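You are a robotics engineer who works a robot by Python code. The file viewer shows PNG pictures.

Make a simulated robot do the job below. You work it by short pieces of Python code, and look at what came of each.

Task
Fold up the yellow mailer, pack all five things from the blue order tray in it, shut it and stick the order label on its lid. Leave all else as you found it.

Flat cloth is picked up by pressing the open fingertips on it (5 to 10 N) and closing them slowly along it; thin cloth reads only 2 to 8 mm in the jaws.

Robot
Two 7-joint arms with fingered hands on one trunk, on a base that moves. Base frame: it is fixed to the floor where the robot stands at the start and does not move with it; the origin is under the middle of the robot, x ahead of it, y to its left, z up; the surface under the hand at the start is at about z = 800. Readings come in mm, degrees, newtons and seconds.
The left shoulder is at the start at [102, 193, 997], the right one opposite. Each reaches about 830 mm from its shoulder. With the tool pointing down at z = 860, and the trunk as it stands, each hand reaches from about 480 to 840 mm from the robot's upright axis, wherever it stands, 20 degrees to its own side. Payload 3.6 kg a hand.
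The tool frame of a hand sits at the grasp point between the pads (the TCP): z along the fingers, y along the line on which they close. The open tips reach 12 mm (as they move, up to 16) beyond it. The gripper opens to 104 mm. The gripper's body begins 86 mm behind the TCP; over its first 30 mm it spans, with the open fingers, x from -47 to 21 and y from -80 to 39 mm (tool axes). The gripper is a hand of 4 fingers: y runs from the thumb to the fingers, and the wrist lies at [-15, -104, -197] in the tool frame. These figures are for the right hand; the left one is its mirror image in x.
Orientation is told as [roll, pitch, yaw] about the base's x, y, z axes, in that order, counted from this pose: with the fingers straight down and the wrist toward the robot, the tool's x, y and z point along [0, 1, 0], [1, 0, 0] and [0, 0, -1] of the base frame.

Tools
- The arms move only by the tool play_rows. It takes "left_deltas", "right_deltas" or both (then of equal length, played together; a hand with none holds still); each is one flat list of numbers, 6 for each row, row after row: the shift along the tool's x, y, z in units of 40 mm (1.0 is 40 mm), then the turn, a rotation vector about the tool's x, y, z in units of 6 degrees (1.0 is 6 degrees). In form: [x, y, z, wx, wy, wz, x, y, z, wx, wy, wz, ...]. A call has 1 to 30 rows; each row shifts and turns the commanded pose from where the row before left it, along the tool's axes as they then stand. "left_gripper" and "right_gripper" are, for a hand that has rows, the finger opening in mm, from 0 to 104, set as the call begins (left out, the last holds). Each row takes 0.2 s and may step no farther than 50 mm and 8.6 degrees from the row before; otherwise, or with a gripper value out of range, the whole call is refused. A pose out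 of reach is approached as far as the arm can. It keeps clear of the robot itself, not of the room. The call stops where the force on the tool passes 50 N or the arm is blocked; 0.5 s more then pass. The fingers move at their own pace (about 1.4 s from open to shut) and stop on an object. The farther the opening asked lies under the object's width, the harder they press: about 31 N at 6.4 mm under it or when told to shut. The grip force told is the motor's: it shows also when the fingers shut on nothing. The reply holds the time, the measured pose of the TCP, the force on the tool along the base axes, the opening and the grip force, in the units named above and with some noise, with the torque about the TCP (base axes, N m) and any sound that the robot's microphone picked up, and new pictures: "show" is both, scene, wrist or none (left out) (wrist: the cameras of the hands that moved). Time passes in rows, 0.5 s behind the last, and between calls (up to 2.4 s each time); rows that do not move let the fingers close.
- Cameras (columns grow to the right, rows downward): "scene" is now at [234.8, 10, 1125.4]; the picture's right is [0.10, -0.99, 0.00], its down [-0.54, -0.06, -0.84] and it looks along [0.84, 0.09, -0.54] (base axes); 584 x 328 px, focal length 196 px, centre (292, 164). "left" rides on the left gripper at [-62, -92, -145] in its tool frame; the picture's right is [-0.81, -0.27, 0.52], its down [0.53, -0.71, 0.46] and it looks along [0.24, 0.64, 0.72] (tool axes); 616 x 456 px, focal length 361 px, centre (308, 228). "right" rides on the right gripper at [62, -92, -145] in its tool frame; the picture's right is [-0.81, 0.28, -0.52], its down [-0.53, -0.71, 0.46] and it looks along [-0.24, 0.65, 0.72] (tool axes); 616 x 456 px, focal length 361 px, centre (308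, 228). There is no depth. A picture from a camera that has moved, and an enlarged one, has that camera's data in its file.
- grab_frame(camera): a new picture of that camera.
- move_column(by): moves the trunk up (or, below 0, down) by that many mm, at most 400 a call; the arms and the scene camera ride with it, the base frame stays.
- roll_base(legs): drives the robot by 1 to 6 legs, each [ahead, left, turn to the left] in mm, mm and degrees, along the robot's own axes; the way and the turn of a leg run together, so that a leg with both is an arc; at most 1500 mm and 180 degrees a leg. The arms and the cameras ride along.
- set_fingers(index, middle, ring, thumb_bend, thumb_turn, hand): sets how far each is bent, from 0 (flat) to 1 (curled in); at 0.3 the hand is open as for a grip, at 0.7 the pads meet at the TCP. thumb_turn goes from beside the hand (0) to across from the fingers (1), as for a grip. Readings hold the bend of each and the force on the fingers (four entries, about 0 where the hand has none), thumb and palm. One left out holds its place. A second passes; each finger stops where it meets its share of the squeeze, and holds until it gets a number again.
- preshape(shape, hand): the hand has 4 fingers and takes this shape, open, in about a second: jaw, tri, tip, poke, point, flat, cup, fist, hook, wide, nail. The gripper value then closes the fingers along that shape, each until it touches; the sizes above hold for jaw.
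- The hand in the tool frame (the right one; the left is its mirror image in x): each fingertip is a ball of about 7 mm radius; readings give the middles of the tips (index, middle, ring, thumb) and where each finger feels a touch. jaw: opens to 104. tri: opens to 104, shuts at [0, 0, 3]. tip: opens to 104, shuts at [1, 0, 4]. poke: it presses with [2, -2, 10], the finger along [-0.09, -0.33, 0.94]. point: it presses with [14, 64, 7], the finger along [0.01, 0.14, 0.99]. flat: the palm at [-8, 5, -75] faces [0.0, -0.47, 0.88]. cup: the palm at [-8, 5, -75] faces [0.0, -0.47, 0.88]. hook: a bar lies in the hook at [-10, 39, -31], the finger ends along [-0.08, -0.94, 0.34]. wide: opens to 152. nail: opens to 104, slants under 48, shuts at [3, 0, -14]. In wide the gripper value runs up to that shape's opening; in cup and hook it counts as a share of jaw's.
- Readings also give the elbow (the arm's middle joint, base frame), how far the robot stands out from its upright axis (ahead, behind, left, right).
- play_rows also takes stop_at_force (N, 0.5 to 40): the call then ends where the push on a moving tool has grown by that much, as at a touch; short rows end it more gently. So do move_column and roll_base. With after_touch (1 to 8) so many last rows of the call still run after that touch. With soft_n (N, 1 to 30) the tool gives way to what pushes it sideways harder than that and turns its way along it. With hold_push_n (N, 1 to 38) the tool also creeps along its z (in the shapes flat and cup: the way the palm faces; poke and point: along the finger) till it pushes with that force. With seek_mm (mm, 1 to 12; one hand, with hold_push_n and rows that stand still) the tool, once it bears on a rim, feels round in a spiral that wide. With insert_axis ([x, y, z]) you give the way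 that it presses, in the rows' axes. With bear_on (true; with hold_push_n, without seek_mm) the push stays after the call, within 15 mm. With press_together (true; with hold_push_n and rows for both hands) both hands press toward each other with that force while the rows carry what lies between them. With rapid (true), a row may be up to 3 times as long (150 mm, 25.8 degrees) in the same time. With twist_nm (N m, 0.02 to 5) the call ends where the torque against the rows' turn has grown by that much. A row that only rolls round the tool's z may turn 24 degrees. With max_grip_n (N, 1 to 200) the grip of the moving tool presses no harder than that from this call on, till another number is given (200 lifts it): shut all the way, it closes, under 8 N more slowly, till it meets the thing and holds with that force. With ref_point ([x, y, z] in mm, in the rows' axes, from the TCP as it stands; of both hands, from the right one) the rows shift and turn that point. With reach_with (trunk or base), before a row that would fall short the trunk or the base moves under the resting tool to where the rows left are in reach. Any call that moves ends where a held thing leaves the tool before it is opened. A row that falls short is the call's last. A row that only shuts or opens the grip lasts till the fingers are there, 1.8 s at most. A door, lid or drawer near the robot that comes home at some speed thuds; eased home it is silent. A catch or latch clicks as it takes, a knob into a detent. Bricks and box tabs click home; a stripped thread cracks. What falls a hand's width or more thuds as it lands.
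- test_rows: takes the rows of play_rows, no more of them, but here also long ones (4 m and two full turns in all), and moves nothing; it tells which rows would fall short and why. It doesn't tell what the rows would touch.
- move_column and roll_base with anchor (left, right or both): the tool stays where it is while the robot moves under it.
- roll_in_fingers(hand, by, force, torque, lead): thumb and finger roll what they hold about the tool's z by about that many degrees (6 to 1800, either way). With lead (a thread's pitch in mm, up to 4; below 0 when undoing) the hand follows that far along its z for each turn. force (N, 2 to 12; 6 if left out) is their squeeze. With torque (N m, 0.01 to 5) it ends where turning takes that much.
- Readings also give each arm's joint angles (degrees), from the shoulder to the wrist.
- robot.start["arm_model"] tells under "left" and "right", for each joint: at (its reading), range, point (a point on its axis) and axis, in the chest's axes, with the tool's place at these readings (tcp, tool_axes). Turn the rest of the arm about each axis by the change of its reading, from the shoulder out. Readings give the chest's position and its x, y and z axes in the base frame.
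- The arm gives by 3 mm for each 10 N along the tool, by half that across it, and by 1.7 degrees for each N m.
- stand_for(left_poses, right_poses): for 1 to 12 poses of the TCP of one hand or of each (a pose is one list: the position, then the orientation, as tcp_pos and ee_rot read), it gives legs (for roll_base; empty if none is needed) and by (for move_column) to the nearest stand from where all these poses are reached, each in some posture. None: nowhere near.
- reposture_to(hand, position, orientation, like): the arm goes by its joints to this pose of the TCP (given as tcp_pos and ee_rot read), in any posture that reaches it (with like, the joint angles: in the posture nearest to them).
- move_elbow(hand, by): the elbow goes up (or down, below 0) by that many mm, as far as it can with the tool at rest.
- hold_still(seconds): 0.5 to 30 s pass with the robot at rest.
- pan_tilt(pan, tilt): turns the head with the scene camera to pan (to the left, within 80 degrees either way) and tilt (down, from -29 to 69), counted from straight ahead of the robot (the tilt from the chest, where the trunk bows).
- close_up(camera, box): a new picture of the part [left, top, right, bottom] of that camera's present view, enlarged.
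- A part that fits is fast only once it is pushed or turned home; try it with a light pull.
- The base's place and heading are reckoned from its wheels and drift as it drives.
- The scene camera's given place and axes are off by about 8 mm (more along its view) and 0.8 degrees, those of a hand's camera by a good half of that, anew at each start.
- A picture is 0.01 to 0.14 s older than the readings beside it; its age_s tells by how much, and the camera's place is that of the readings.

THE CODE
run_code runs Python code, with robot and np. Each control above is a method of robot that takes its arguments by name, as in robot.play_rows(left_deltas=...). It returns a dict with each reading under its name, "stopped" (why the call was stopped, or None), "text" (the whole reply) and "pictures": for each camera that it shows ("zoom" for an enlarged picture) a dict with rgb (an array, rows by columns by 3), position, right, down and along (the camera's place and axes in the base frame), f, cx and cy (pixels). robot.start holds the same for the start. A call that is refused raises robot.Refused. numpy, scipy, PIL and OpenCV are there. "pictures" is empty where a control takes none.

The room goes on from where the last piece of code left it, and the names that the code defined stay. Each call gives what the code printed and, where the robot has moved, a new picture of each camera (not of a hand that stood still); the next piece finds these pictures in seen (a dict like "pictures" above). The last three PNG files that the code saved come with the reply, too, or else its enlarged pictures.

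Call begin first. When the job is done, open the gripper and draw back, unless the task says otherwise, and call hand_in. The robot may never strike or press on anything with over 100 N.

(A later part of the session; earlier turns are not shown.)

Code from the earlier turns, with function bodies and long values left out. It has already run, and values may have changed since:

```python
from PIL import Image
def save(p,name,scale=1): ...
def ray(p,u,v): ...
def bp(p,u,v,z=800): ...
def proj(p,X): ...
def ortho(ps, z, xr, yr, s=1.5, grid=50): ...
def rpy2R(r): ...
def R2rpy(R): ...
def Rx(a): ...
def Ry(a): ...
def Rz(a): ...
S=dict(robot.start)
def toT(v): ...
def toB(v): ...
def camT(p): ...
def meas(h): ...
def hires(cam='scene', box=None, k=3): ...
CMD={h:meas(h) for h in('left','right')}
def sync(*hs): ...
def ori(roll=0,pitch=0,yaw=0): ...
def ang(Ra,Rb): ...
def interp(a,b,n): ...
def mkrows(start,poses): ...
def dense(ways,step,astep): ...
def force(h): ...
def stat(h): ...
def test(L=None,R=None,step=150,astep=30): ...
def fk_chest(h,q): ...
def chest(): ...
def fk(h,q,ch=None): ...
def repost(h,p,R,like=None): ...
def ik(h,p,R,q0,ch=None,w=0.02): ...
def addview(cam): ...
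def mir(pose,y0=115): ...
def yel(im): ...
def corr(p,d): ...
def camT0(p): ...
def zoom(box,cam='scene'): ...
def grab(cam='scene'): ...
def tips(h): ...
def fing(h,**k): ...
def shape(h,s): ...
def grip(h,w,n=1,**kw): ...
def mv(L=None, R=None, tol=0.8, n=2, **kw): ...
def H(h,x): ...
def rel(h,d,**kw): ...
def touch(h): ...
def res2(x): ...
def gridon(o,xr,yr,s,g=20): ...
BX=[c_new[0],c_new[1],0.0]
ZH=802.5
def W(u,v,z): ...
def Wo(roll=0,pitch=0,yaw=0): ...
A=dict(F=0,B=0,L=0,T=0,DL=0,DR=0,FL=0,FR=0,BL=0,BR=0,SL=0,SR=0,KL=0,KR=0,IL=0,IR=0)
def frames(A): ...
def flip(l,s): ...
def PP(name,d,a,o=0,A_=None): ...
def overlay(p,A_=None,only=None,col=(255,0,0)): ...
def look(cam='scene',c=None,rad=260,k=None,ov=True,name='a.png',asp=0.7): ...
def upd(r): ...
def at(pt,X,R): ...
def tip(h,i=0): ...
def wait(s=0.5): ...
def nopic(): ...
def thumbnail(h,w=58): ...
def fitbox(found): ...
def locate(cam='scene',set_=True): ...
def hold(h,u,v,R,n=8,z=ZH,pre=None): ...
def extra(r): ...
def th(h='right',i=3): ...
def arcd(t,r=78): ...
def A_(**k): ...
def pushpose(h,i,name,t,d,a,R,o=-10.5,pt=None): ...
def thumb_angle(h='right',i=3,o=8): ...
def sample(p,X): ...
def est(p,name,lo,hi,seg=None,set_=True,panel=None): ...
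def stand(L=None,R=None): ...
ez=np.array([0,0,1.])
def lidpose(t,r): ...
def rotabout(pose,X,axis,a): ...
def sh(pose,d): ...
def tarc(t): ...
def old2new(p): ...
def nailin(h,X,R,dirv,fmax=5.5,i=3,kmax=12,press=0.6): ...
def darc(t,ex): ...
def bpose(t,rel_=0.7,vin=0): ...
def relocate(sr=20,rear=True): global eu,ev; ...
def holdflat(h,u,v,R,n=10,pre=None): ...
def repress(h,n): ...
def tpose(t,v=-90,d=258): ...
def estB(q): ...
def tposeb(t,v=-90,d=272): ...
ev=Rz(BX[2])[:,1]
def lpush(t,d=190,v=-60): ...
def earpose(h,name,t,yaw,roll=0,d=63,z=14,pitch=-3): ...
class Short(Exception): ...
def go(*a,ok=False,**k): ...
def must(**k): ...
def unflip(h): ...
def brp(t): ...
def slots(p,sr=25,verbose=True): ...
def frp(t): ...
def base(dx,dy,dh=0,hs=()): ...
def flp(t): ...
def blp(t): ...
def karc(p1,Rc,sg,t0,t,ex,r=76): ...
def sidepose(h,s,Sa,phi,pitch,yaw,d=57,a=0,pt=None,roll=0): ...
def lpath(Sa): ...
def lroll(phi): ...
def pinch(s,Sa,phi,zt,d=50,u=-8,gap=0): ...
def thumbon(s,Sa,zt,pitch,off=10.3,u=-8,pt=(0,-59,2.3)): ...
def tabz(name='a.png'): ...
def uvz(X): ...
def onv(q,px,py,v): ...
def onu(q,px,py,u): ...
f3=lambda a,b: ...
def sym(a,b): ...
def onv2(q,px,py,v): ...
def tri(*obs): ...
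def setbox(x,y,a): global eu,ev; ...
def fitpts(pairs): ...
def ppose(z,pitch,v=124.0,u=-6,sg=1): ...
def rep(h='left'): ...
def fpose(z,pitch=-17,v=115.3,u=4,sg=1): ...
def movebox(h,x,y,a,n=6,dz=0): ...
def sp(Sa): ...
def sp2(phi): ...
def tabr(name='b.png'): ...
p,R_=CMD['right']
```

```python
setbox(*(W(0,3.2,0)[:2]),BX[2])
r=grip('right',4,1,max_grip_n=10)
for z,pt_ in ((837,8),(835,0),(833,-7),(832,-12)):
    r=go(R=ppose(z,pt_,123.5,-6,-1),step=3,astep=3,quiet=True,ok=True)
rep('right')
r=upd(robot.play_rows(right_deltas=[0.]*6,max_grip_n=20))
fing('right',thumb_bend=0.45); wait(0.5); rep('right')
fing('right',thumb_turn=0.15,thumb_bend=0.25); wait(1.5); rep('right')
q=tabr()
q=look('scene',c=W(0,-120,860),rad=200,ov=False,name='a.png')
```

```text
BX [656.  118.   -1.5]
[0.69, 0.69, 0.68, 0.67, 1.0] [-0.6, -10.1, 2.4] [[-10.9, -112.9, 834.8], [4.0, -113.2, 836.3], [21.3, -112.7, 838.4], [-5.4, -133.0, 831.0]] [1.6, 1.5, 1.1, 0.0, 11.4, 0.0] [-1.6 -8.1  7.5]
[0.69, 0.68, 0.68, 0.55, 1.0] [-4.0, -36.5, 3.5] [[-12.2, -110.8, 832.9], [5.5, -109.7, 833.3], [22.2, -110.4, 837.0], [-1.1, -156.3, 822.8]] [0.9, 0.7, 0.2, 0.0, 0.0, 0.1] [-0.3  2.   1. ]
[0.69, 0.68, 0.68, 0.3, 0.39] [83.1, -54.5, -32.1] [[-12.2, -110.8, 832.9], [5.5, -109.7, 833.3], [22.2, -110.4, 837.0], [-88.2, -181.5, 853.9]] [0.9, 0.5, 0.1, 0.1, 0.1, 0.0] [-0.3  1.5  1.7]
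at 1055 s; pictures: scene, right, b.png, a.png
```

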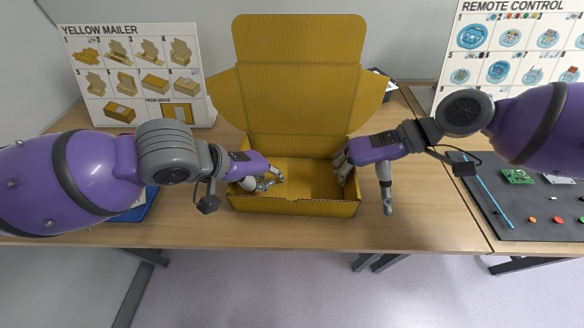

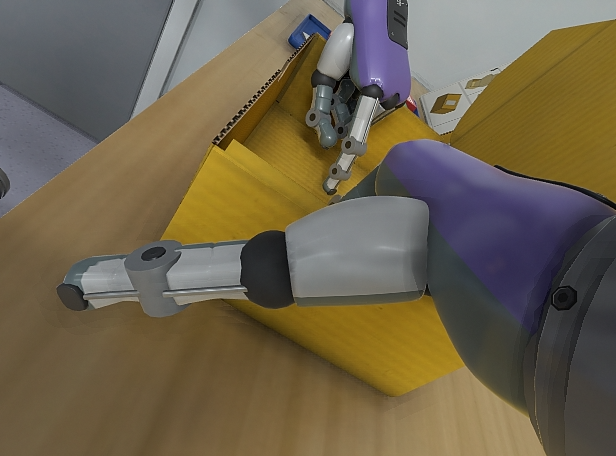

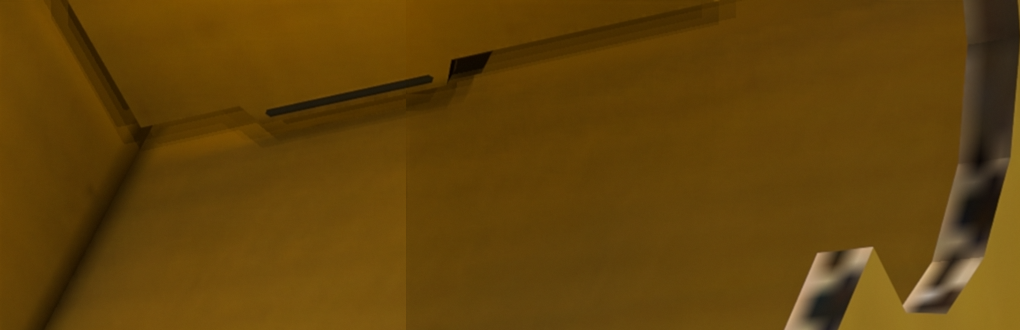

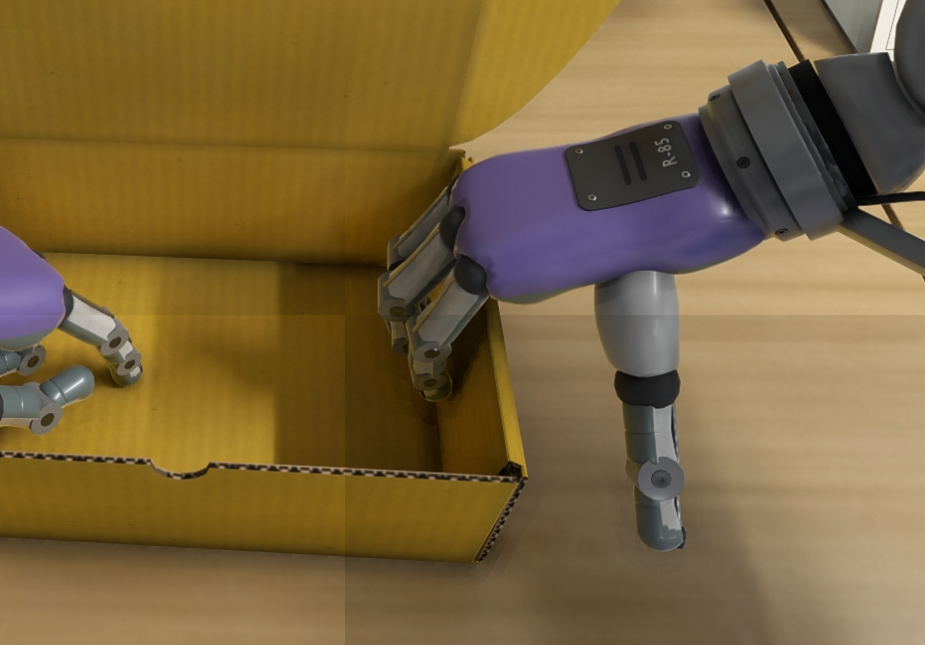

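```python
for b,dv in ((0.72,5),(0.76,7),(0.81,7),(0.86,3)):
    sync('right'); p,R_=CMD['right']; go(R=(p+ev*dv,R_),keep=True,quiet=True,step=4,ok=True)
    fing('right',index=b,middle=b,ring=b+0.01); wait(0.6)
    i_=int(np.argmin([uvz(t)[1] for t in tips('right')[:3]]))
    tp=tip('right',i_).copy(); X=uvz(tips('right')[i_])
    mv(R=fpose(X[2],-13,112.5,X[0],-1),step=3,n=1,ok=True); rep('right')
q=tabr()
```

```text
R p[649.5   7.8 829.2] rpy[ -0.1 -13.2  88.8] err[ 0.7  1.5 -0.6] 0.3d F[-0.1  1.2  0.1] w109.5 ff[0.5, 0.2, 0.2, 0.0, 0.0, 0.1]
[0.72, 0.72, 0.72, 0.33, 0.14] [102.6, -41.3, -61.4] [[-10.0, -107.3, 829.1], [7.8, -107.0, 829.4], [23.7, -109.8, 833.7], [-106.1, -165.0, 879.4]] [0.5, 0.2, 0.2, 0.0, 0.0, 0.1] [-0.1  1.2  0.1]
R p[650.4  16.9 829.6] rpy[  0.5 -13.2  88.3] err[-0.7  0.4  0.3] 0.5d F[-0.1  1.2  0.3] w103.3 ff[0.0, 0.0, 1.4, 0.0, 0.1, 0.0]
[0.76, 0.76, 0.77, 0.33, 0.14] [102.6, -41.3, -61.4] [[-7.9, -107.7, 834.4], [7.4, -106.9, 835.8], [22.1, -113.4, 839.2], [-105.3, -155.2, 880.8]] [0.0, 0.0, 1.4, 0.0, 0.1, 0.0] [-0.1  1.2  0.3]
R p[650.9  21.8 829.2] rpy[ -0.1 -13.   88.4] err[-1.6 -1.7 -0.5] 0.2d F[0.6 1.9 0. ] w97.1 ff[0.1, 0.1, 2.4, 0.0, 0.0, 0.0]
[0.81, 0.81, 0.81, 0.33, 0.14] [102.6, -41.3, -61.4] [[-7.4, -112.2, 841.4], [6.8, -110.8, 844.3], [19.3, -113.4, 847.8], [-105.5, -150.0, 879.6]] [0.1, 0.1, 2.4, 0.0, 0.0, 0.0] [0.6 1.9 0. ]
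R p[651.3  29.6 830.1] rpy[ -0.2 -13.   88.6] err[-0.7  0.1  0.5] 0.2d F[-0.6  2.2  0.8] w92.2 ff[0.0, 0.0, 2.3, 0.0, 0.0, 0.1]
[0.86, 0.86, 0.84, 0.34, 0.14] [102.6, -41.3, -61.4] [[-6.3, -111.6, 854.4], [6.3, -108.4, 855.5], [18.1, -112.5, 854.4], [-105.3, -142.6, 880.3]] [0.0, 0.0, 2.3, 0.0, 0.0, 0.1] [-0.6  2.2  0.8]
at 1071 s; pictures: scene, right, left, b.png
```

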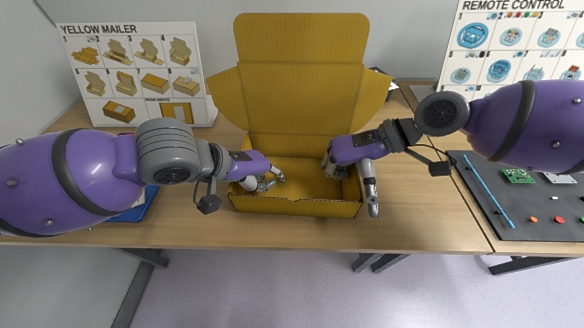

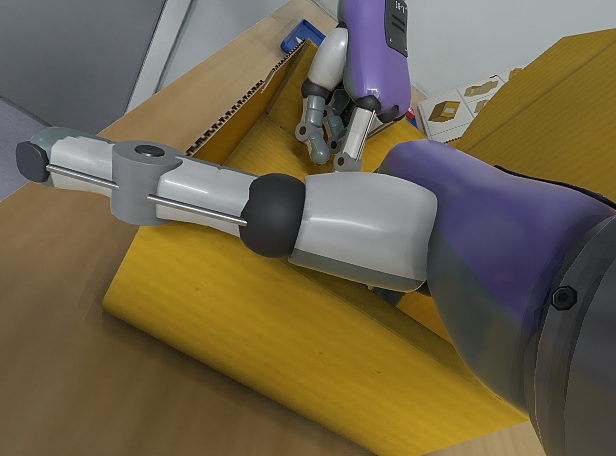

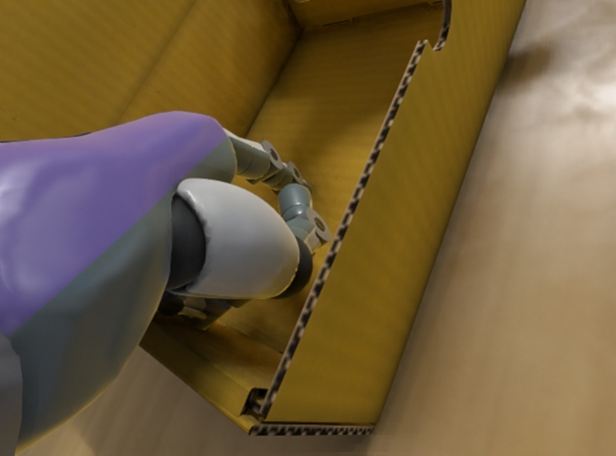

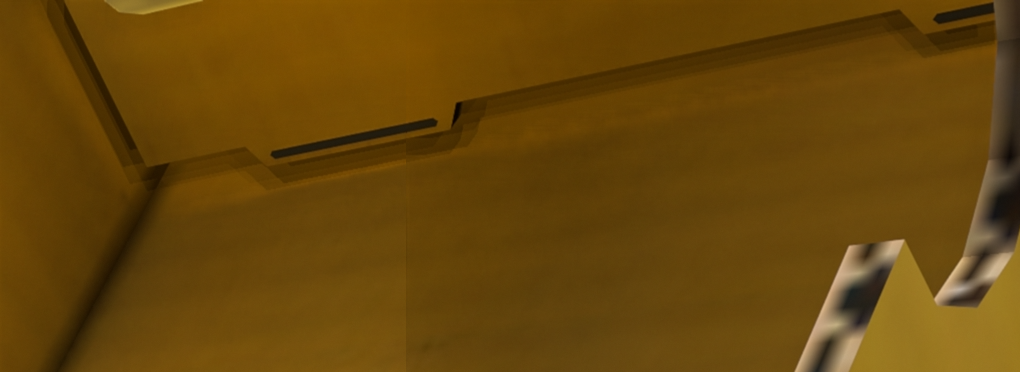

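```python
tp=tip('right',2).copy()
mv(R=[fpose(845,-17,113.5,18,-1),fpose(831,-20,114.5,18,-1)],step=2.5,astep=3,n=1,ok=True); rep('right'); print(S.get('right_touch'))
q=tabr()
```

```text
>> stopped in row 1 (right hand): the held thing left the tool; the commanded pose is now the measured one
Traceback (most recent call last):
  File "code153", line 2, in <module>
    mv(R=[fpose(845,-17,113.5,18,-1),fpose(831,-20,114.5,18,-1)],step=2.5,astep=3,n=1,ok=True); rep('right'); print(S.get('right_touch'))
    ~~^^^^^^^^^^^^^^^^^^^^^^^^^^^^^^^^^^^^^^^^^^^^^^^^^^^^^^^^^^^^^^^^^^^^^^^^^^^^^^^^^^^^^^^^
  File "code17", line 10, in mv
    r=go(L=tg.get('left'),R=tg.get('right'),quiet=True)
  File "code77", line 7, in go
    if not ok and ('out of reach' in r['text'] or (r['stopped'] and 'stop_at_force' not in k and 'twist_nm' not in k)): raise Short(str(r['stopped'])+extra(r))
                                                                                                                        ^^^^^^^^^^^^^^^^^^^^^^^^^^^^^^^^^^^^^^^
Short: stopped in row 1 (right hand): the held thing left the tool; the commanded pose is now the measured onestopped in row 1 (right hand): the held thing left the tool; the commanded pose is now the measured one
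at 1075 s; pictures: scene, right, left
```

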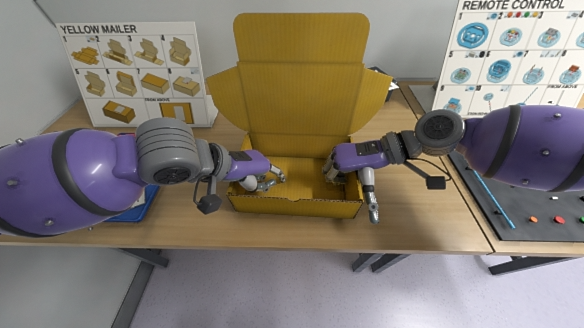

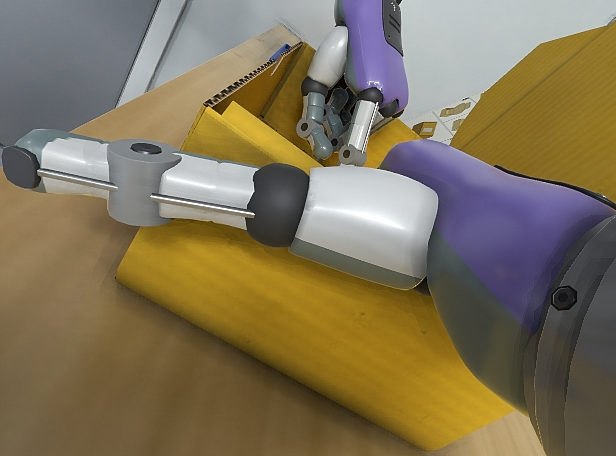

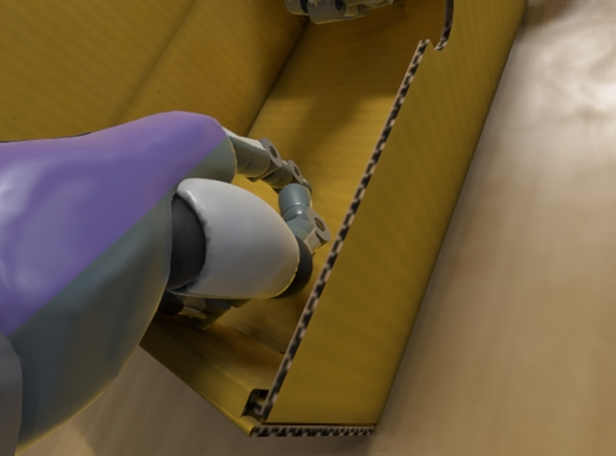

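```python
sync('right'); rep('right'); print(S.get('right_touch'))
q=tabr()
q=look('scene',c=W(-30,-112,815),rad=70,ov=False,name='a.png')
```

```text
[0.86, 0.86, 0.84, 0.06, 0.12] [103.0, -46.2, -64.7] [[-5.7, -114.9, 831.2], [6.9, -111.9, 832.6], [19.0, -114.8, 830.1], [-105.1, -154.4, 854.7]] [0.1, 0.1, 1.7, 0.0, 0.5, 0.1] [0.1 0.3 0.2]
[None, None, [-21.2, -22.6, -26.0], [28.0, -18.4, -81.3]]
at 1075 s; pictures: b.png, a.png
```

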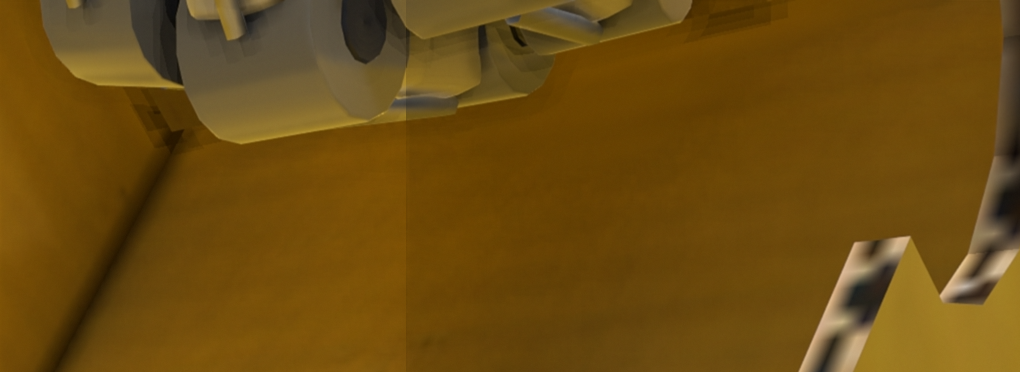

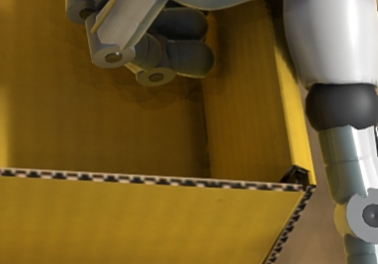

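```python
p,R_=CMD['right']
r=go(R=(p-ev*3.7+ez*0.5,R_),keep=True,step=1.5,ok=True); rep('right'); print(S.get('right_touch'))
q=tabr()
q=look('scene',c=W(-30,-112,815),rad=70,ov=False,name='a.png')
```

```text
>> stopped in row 3 (right hand): the held thing left the tool; the commanded pose is now the measured one
R p[652.6  28.7 810.1] rpy[ -0.1 -19.7  88.4] err[ 0.9  3.4 -0.2] 0.2d F[0.1 1.4 0.1] w99.0 ff[0.0, 0.0, 2.1, 0.0, 0.0, 0.1]
[0.86, 0.86, 0.84, 0.09, 0.11] [103.9, -48.8, -72.1] [[-5.0, -115.1, 831.6], [7.6, -112.2, 833.0], [19.7, -115.1, 830.5], [-105.3, -159.4, 861.4]] [0.0, 0.0, 2.1, 0.0, 0.0, 0.1] [0.1 1.4 0.1]
[None, None, [-21.4, -23.5, -26.2], None]
at 1076 s; pictures: scene, right, b.png, a.png
```

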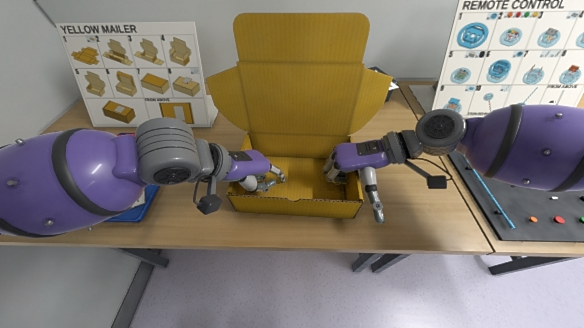

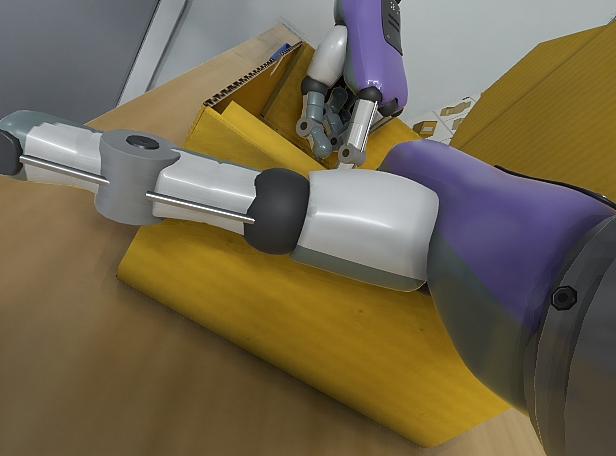

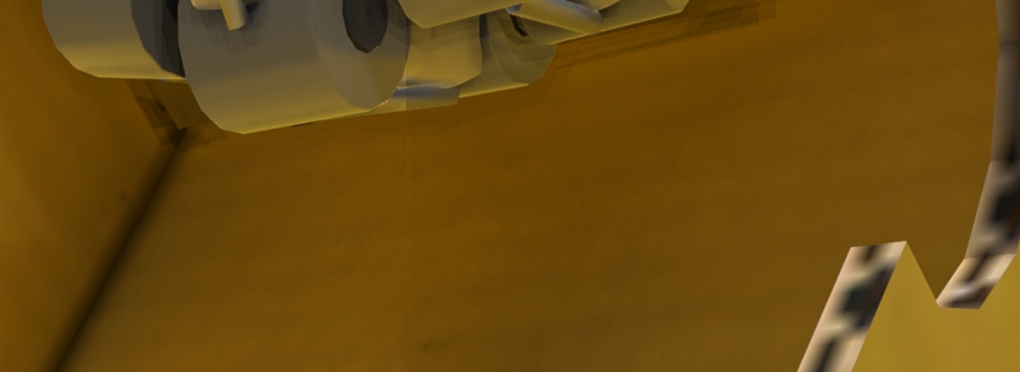

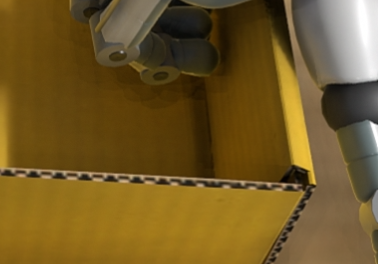

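```python
sync('right'); p,R_=CMD['right']
r=go(R=(p-ev*3.5,R_),keep=True,step=1.5,ok=True); rep('right'); print(S.get('right_touch'))
q=tabr()
q=look('scene',c=W(-30,-112,815),rad=70,ov=False,name='a.png')
```

```text
R p[650.8  25.3 810.1] rpy[ -0.1 -19.7  88.5] err[-1.7  0.1  0. ] 0.1d F[-0.9  3.  -0.3] w99.0 ff[0.3, 0.0, 3.7, 0.0, 0.0, 0.1]
[0.86, 0.86, 0.84, 0.1, 0.11] [103.9, -48.8, -72.1] [[-6.7, -118.6, 831.6], [5.9, -115.6, 833.0], [17.6, -118.1, 829.8], [-107.0, -162.9, 861.4]] [0.3, 0.0, 3.7, 0.0, 0.0, 0.1] [-0.9  3.  -0.3]
[[2.0, -20.3, -31.2], None, [-22.8, -23.7, -25.4], None]
at 1077 s; pictures: scene, b.png, a.png
```

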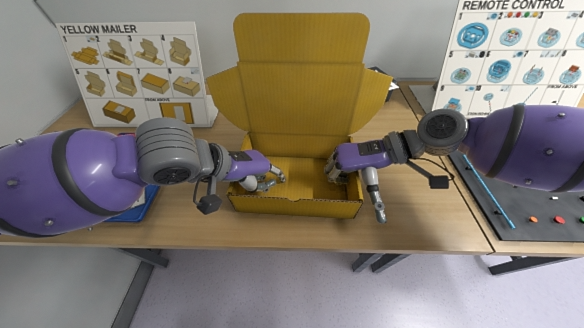

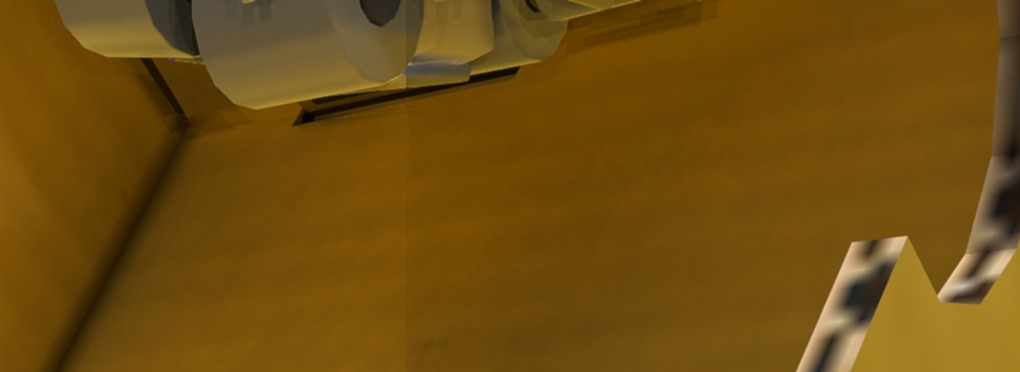

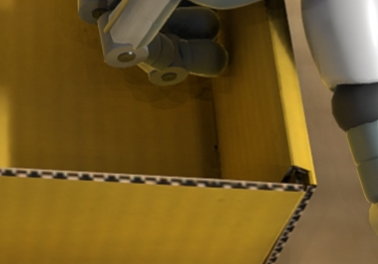

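```python
p,R_=CMD['right']; p=p-ev*0.7; nclick=0
for k in range(1,14):
    r=go(R=(p-ez*2.2*k,R_),keep=True,step=2.2,quiet=True,ok=True)
    print(k,uvz(tips('right')[2]),force('right'),S['right_finger forces'],extra(r))
    nclick+=r['text'].count('click')
    if nclick>=2 or force('right')[2]>34: break
q=tabr()
```

```text
1 [  17.8 -118.6  830.3] [1.4 4.5 1.5] [0.5, 0.0, 4.1, 0.0, 0.0, 0.0] 
2 [  18.5 -116.9  827.8] [0.1 4.8 2. ] [1.8, 0.0, 3.5, 0.0, 0.0, 0.0] 
3 [  17.5 -117.2  826.8] [1.  4.5 2.5] [0.1, 0.0, 4.3, 0.0, 0.0, 1.0] 
4 [  18.7 -118.4  825.3] [-0.4  4.3  6.1] [0.3, 0.0, 4.2, 0.0, 0.0, 4.7] 
5 [  18.9 -118.3  825. ] [-0.9  3.6  9.2] [0.4, 0.0, 4.1, 0.1, 0.0, 7.9] 
6 [  18.7 -118.6  823.5] [-0.1  3.8 12.8] [0.3, 0.0, 4.1, 0.0, 0.0, 11.7] 
7 [  18.8 -116.5  822.2] [-1.4  3.8 14.5] [0.3, 0.0, 3.7, 0.0, 0.0, 14.0] 
  >> heard: click, click
8 [  18.5 -117.5  822.4] [-1.   6.1 19. ] [0.2, 0.0, 3.9, 0.0, 0.0, 17.4] heard: click, click
at 1082 s; pictures: scene, right, left, b.png
```

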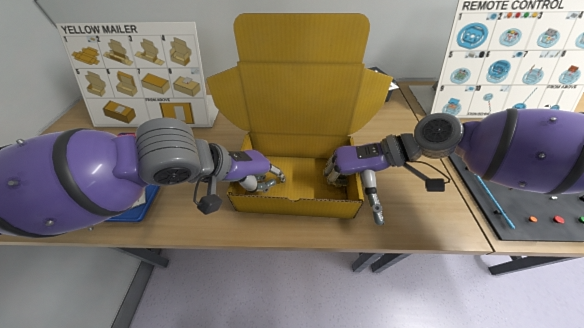

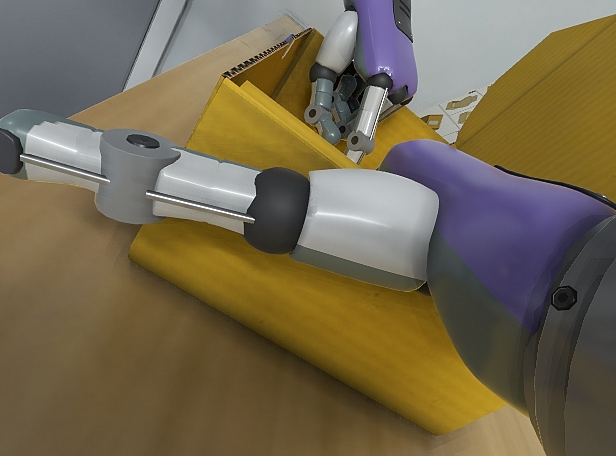

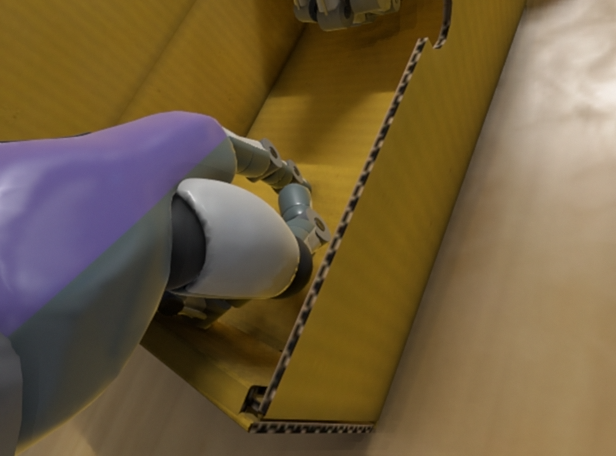

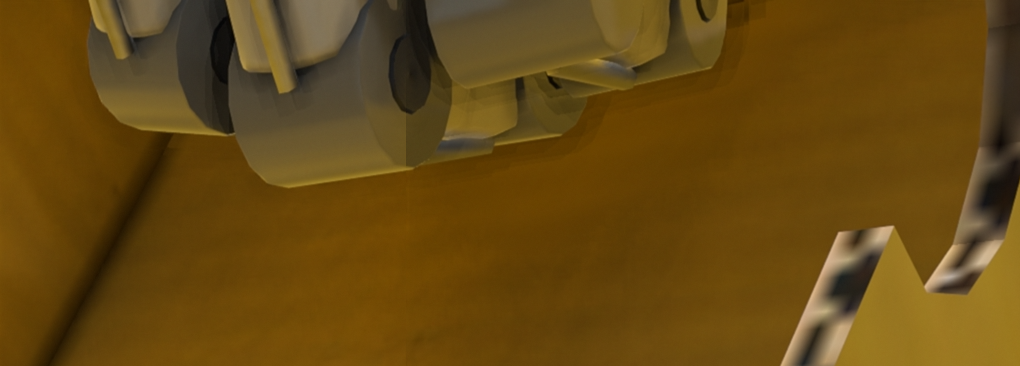

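```python
p2,R_=CMD['right']
r=go(R=(p2-ez*5,R_),keep=True,step=2.5,ok=True); print(extra(r))
def goto_(h,ws,**k):
    # robust against the 'held thing left' stop
    for i in range(4):
        r=go(**H(h,ws if i==0 else ws[-1:]),ok=True,quiet=True,**k)
        if not r['stopped']: break
    return r
sync('right'); p,R_=CMD['right']
goto_('right',[(p+ez*28+ev*4,R_)],step=6); print(stat('right'))
sync('right'); p,R_=CMD['right']
goto_('right',[(p+ez*110+ev*6,R_)],step=15); print(stat('right'))
q=tabr()
sync('left'); p,R_=CMD['left']
goto_('left',[(p+ez*40,R_),(p+ez*140,R_)],step=15)
A.update(SR=90,KR=90,IR=90)
q=look('scene',c=W(0,0,860),rad=260,ov=True,name='a.png')
```

```text
R p[650.9  26.5 798.8] rpy[ -0.8 -18.7  88.5] err[-1.6  2.1 11.3] 1.2d F[-2.1  3.7 26.4] w98.9 ff[0.2, 0.0, 3.6, 0.0, 0.2, 24.5]

  >> stopped in row 5 (right hand): the held thing left the tool; the commanded pose is now the measured one
R p[650.1  32.4 826.9] rpy[ -0.6 -18.5  88.7] err[-0.9  1.9  0.1] 0.4d F[-0.7  2.1 -0.4] w98.9 ff[0.1, 0.0, 2.4, 0.1, 0.0, 0.0]
R p[649.6  37.2 937.7] rpy[ -0.7 -18.5  88.5] err[-0.7 -1.2  0.8] 0.3d F[ 1.  -0.1 -0.5] w98.9 ff[0.0, 0.1, 0.0, 0.0, 0.1, 0.1]
  !! short ['left']
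at 1090 s; pictures: scene, right, left, b.png, a.png
```

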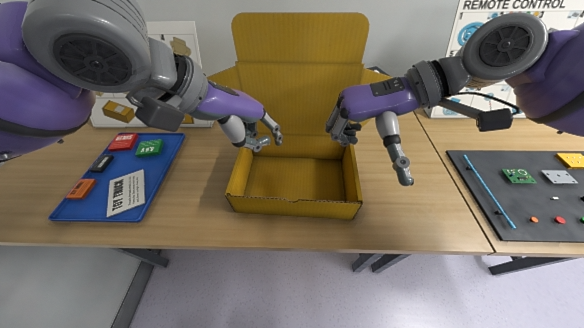

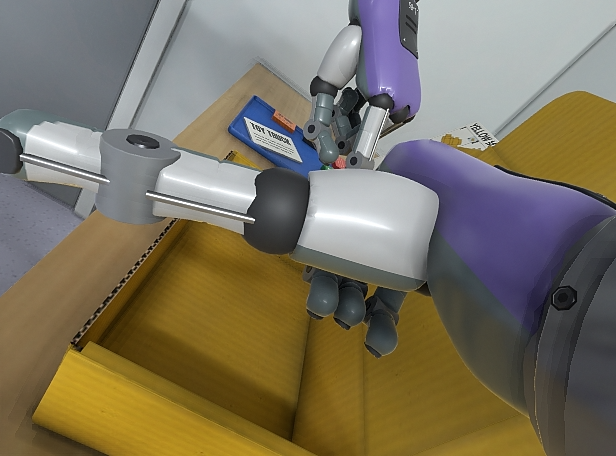

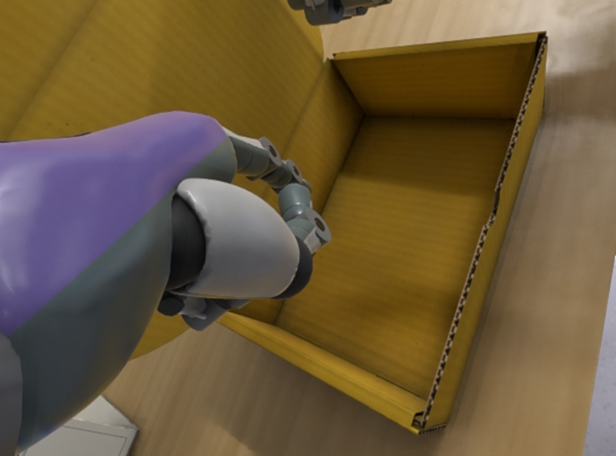

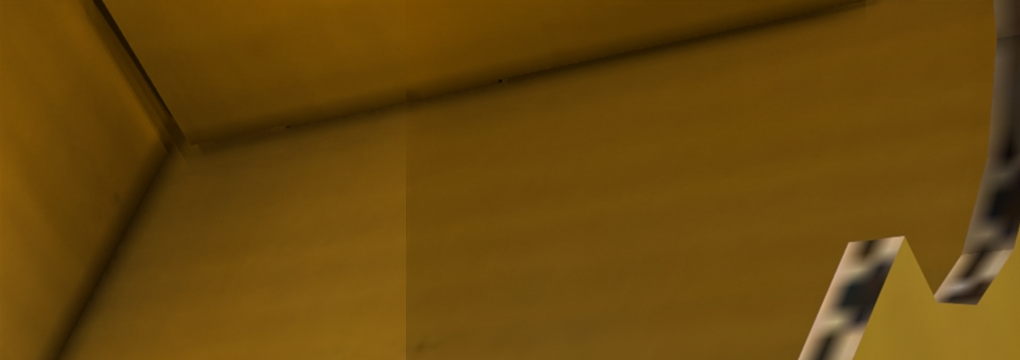

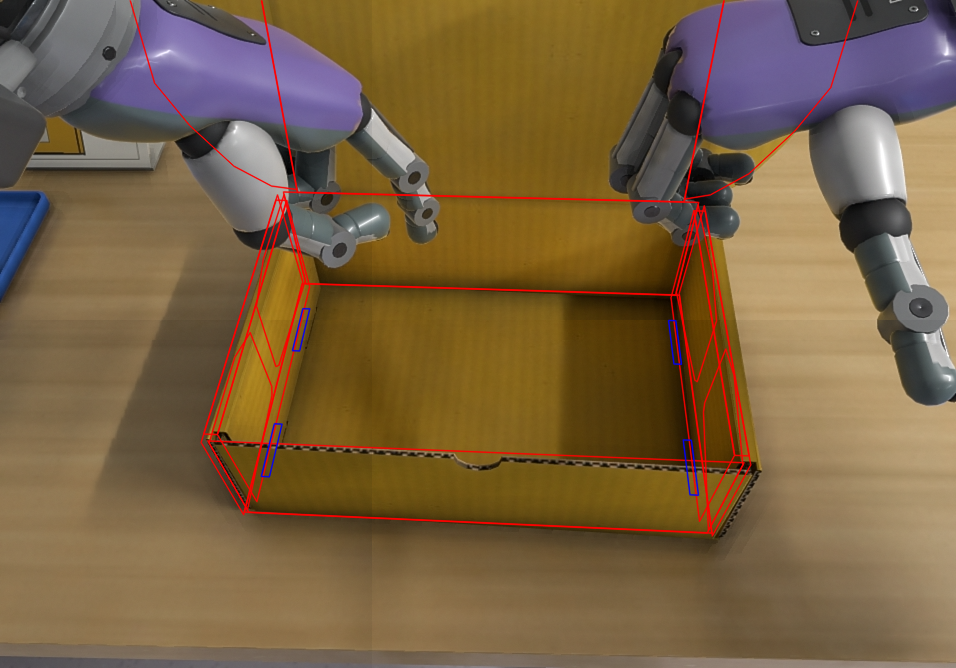

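```python
setbox(*fitpts([((-80.5,128),bp(q,247,512,800)),((-80.5,-128),bp(q,717,541,800))]))
mv(R=[(meas('right')[0]+[-10,-40,50],meas('right')[1]),(np.array([630,-150,1010.]),ori(0,-10,50))],n=0,ok=True)
shape('right','jaw'); shape('left','jaw')
mv(L=[(np.array([620,260,990.]),ori(0,0,-44)),(np.array([640,400,1010.]),ori(0,0,-30))],n=0,ok=True)
print(S['robot x, y, heading'],S['stands out'])
r=upd(robot.roll_base(legs=[[0,0,-8],[-15,170,0]],anchor='right')); print(extra(r),chest()[0],S['robot x, y, heading']); sync()
print(stat('left'),stat('right'))
```

```text
res [[-0.1, -1.4], [0.1, 1.4]]
BX [653.5 115.   -2.5]
R p[ 629.1 -148.9 1008.7] rpy[  0.1 -10.2  49.7] err[-0.9  1.1 -1.3] 0.4d F[ 0.6  0.  -0.1] w98.9 ff[0.0, 0.0, 0.0, 0.0, 0.1, 0.1]
L p[ 640.7  400.1 1007.4] rpy[  0.    0.  -30.1] err[ 0.7  0.1 -2.6] 0.1d F[-0.1 -0.3  0.1] w103.1 ff[0.0, 0.0, 0.0, 0.1, 0.0, 0.0]
[218.7, 41.9, -4.2] [552.0, 277.0, 559.0, 569.0]
 [ 253.6  254.6 1113.3] [240.1, 208.1, -12.6]
L p[ 667.8  501.5 1009.7] rpy[  0.    0.  -38.6] err[0. 0. 0.] 0.0d F[-0.2  1.  -0.4] w103.1 ff[0.0, 0.1, 0.1, 0.0, 0.1, 0.1] R p[ 628.3 -152.7 1008.8] rpy[ -0.1 -10.   49.4] err[0. 0. 0.] 0.0d F[-0.1 -0.  -0.3] w97.4 ff[0.0, 0.1, 0.0, 0.1, 0.0, 0.0]
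at 1102 s; pictures: scene, right, left
```

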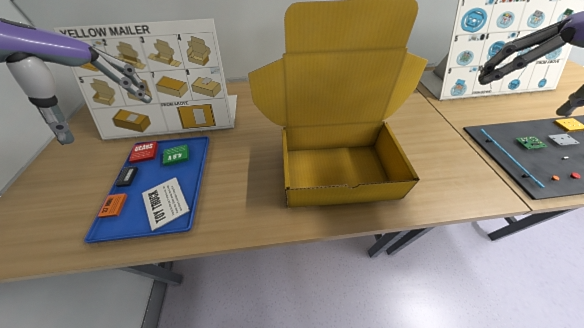

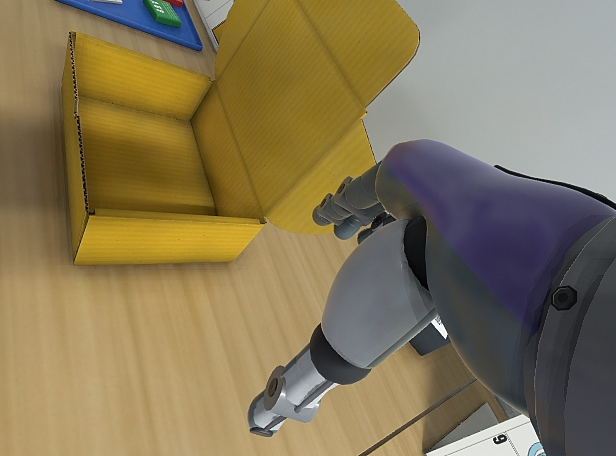

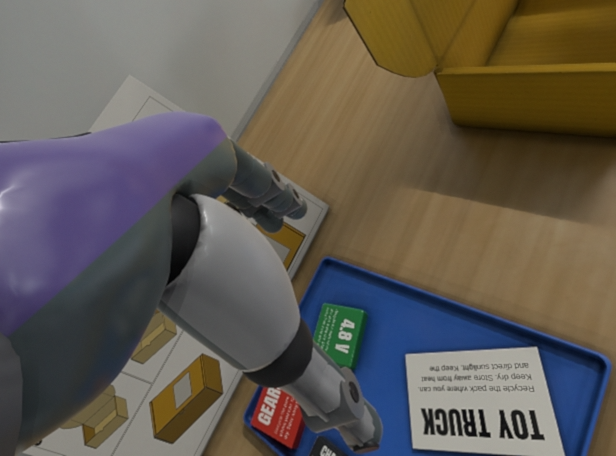

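```python
mv(L=(np.array([640,700,1040.]),ori(0,0,-45)),n=0,ok=True)
r=upd(robot.pan_tilt(pan=28,tilt=42))
qs=look('scene',c=[700,545,805],rad=170,ov=False,name='a.png',asp=0.8)
qh=look('scene',c=[880,560,920],rad=220,ov=False,name='b.png',asp=0.7)
ql=look('left',c=[700,545,805],rad=180,ov=False,name='c.png',asp=0.8)
```

```text
L p[ 639.7  700.5 1039. ] rpy[ -0.1  -0.5 -45.2] err[-0.3  0.5 -1. ] 0.5d F[-0.3 -0.1  0. ] w103.1 ff[0.0, 0.0, 0.0, 0.0, 0.0, 0.0]
at 1108 s; pictures: scene, left, a.png, b.png, c.png
```

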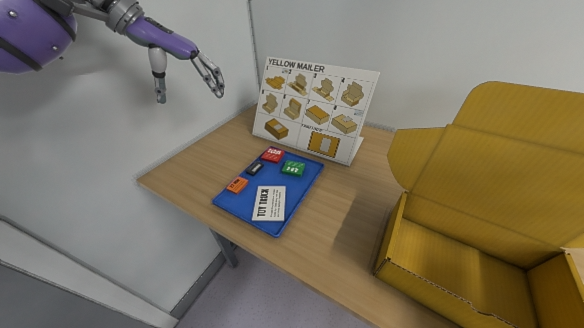

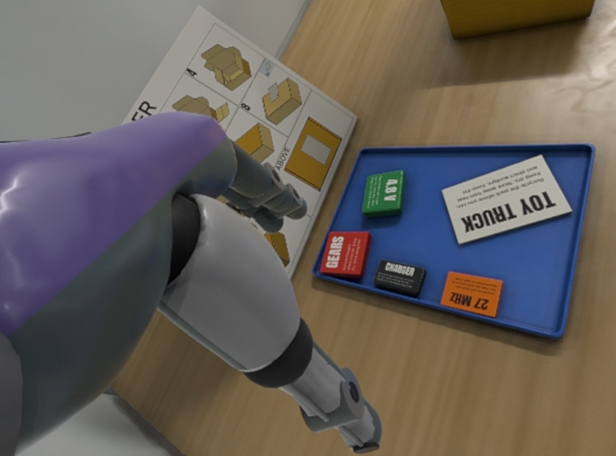

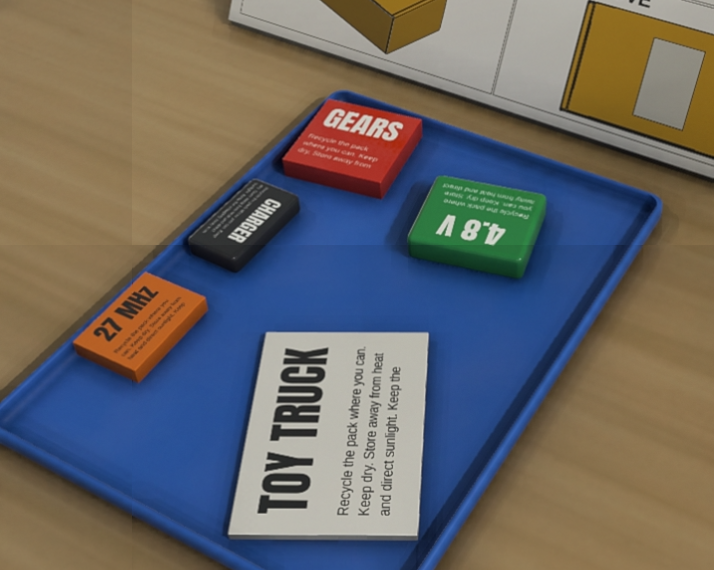

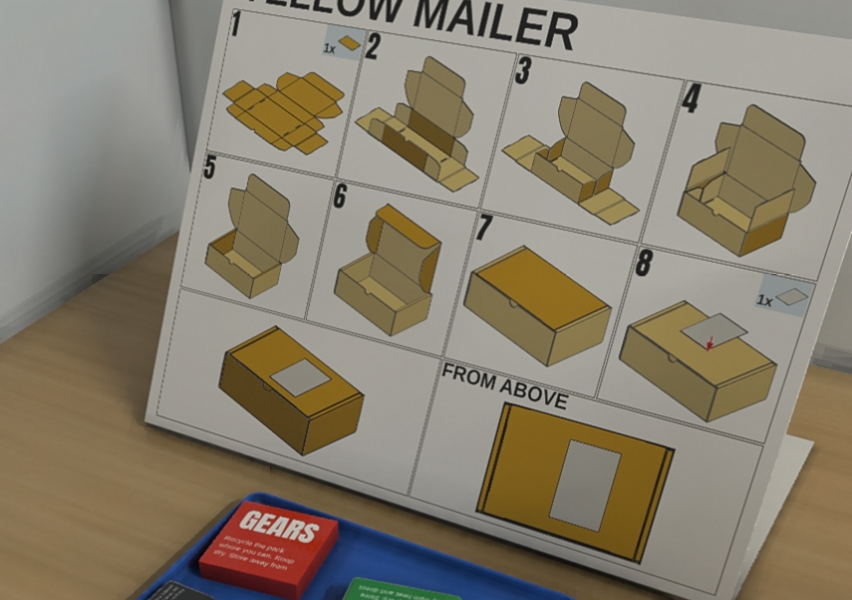

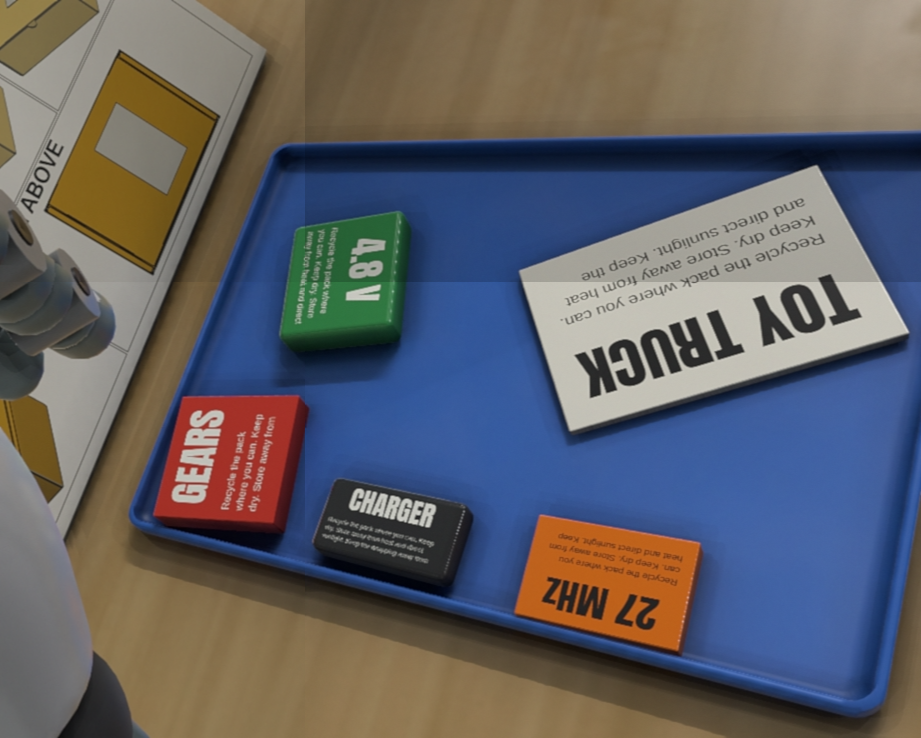

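```python
obs=dict(
gears=([(324,100),(422,119),(381,184),(283,163)],[(152,519),(183,396),(300,395),(276,524)]),
green=([(438,177),(546,193),(527,263),(409,246)],[(279,337),(296,226),(402,211),(390,322)]),
charger=([(254,178),(299,194),(236,260),(188,239)],[(312,544),(334,479),(467,505),(443,583)]),
orange=([(147,272),(207,296),(137,373),(74,346)],[(514,614),(540,515),(701,543),(681,652)]),
book=([(266,332),(429,333),(418,536),(229,534)],[(569,428),(519,270),(818,166),(909,333)]))
IT={}
for k,(a,b) in obs.items():
    P=[tri((qs,*x),(ql,*y)) for x,y in zip(a,b)]; X=np.array([p for p,_ in P])
    e1=(X[0]+X[1]-X[2]-X[3])/2; e2=(X[0]+X[3]-X[1]-X[2])/2
    IT[k]=dict(c=X.mean(0),L=np.linalg.norm(e1),Wd=np.linalg.norm(e2),a=(np.degrees(np.arctan2(e1[1],e1[0]))+np.degrees(np.arctan2(e2[1],e2[0]))-90)/2,X=X)
    print(k,IT[k]['c'].round(1),'len %.1f wid %.1f ang %.1f'%(IT[k]['L'],IT[k]['Wd'],IT[k]['a']),'z',X[:,2].round(1),'res',[r[0] for _,r in P])
for nm,a,b in (('tray far-left',(338,90),(131,517)),('tray far-right',(660,198),(281,147)),('near-left',(-5,428),(878,706))):
    print(nm,tri((qs,*a),(ql,*b)))
o=ortho(ql,812,(540,860),(420,680),3,20); Image.fromarray(o).save('a.png') if isinstance(o,np.ndarray) else print(type(o))
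```

```text
gears [780.7 602.2 815.4] len 55.7 wid 56.9 ang 9.9 z [815.9 816.2 815.4 814. ] res [np.float64(0.8), np.float64(0.0), np.float64(0.2), np.float64(0.2)]
green [758.4 512.1 816.9] len 47.8 wid 56.5 ang 14.4 z [817.4 819.5 815.1 815.6] res [np.float64(0.8), np.float64(0.0), np.float64(0.2), np.float64(2.0)]
charger [704.9 616.2 814.6] len 51.9 wid 28.6 ang -0.1 z [815.5 815.1 813.9 813.8] res [np.float64(0.1), np.float64(0.2), np.float64(0.2), np.float64(0.4)]
orange [628.5 616.8 811.7] len 50.4 wid 35.8 ang 1.7 z [811.9 812.8 811.3 810.8] res [np.float64(0.2), np.float64(0.3), np.float64(0.1), np.float64(0.0)]
book [624.7 507.4 807.9] len 104.6 wid 73.7 ang 28.6 z [808.9 807.7 807.4 807.7] res [np.float64(0.7), np.float64(0.3), np.float64(0.1), np.float64(0.2)]
tray far-left (array([816.7, 636.2, 813.1]), array([0.2, 0.2]))
tray far-right (array([817.5, 441.9, 812.9]), array([0.5, 0.5]))
near-left (array([553.3, 633.9, 807.3]), array([0.7, 0.7]))
at 1108 s; pictures: a.png
```

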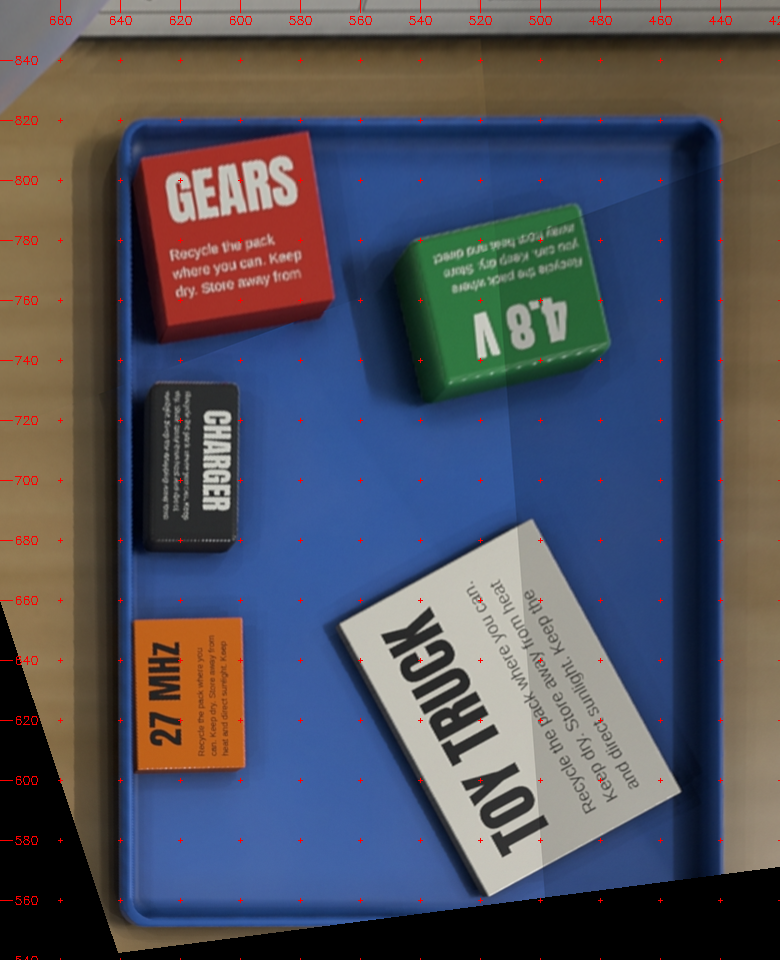

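```python
r=grip('left',90,5,max_grip_n=15); print(S['left_fingertips'])
b=IT['book']; Rb=ori(0,0,b['a']-90); ex=Rb[:,0]
pb=np.array([b['c'][0],b['c'][1],0])+ex*1
ws=[(pb+ez*930,Rb),(pb+ez*845,Rb)]
print(test(L=ws+[(pb+ez*815,Rb)]))
mv(L=ws,n=2); print(tips('left').round(1) if hasattr(tips('left'),'round') else tips('left'))
ql2=look('left',c=[625,507,808],rad=90,ov=False,name='c.png',asp=0.8)
qs2=look('scene',c=[625,507,815],rad=110,ov=False,name='a.png',asp=0.8)
```

```text
[[-6.1, 51.8, 4.7], [11.7, 51.1, 3.9], [27.1, 53.2, 0.0], [0.4, -53.4, 3.3]]
every row is in reach
left fingertips at the last pose, as now bent (base frame): [[727.0, 313.0, 810.0], [743.0, 317.0, 810.0], [759.0, 321.0, 814.0], [703.0, 415.0, 811.0]]
L p[623.6 506.1 845.1] rpy[  0.    0.1 -61.7] err[-2.  -1.7  0.1] 0.3d F[ 0.2  0.5 -0.4] w88.2 ff[0.0, 0.0, 0.0, 0.0, 0.0, 0.1]
[[642.8 457.6 840.3]
 [658.2 466.7 841.1]
 [672.7 472.1 845. ]
 [598.7 553.3 841.9]]
at 1118 s; pictures: scene, left, c.png, a.png
```

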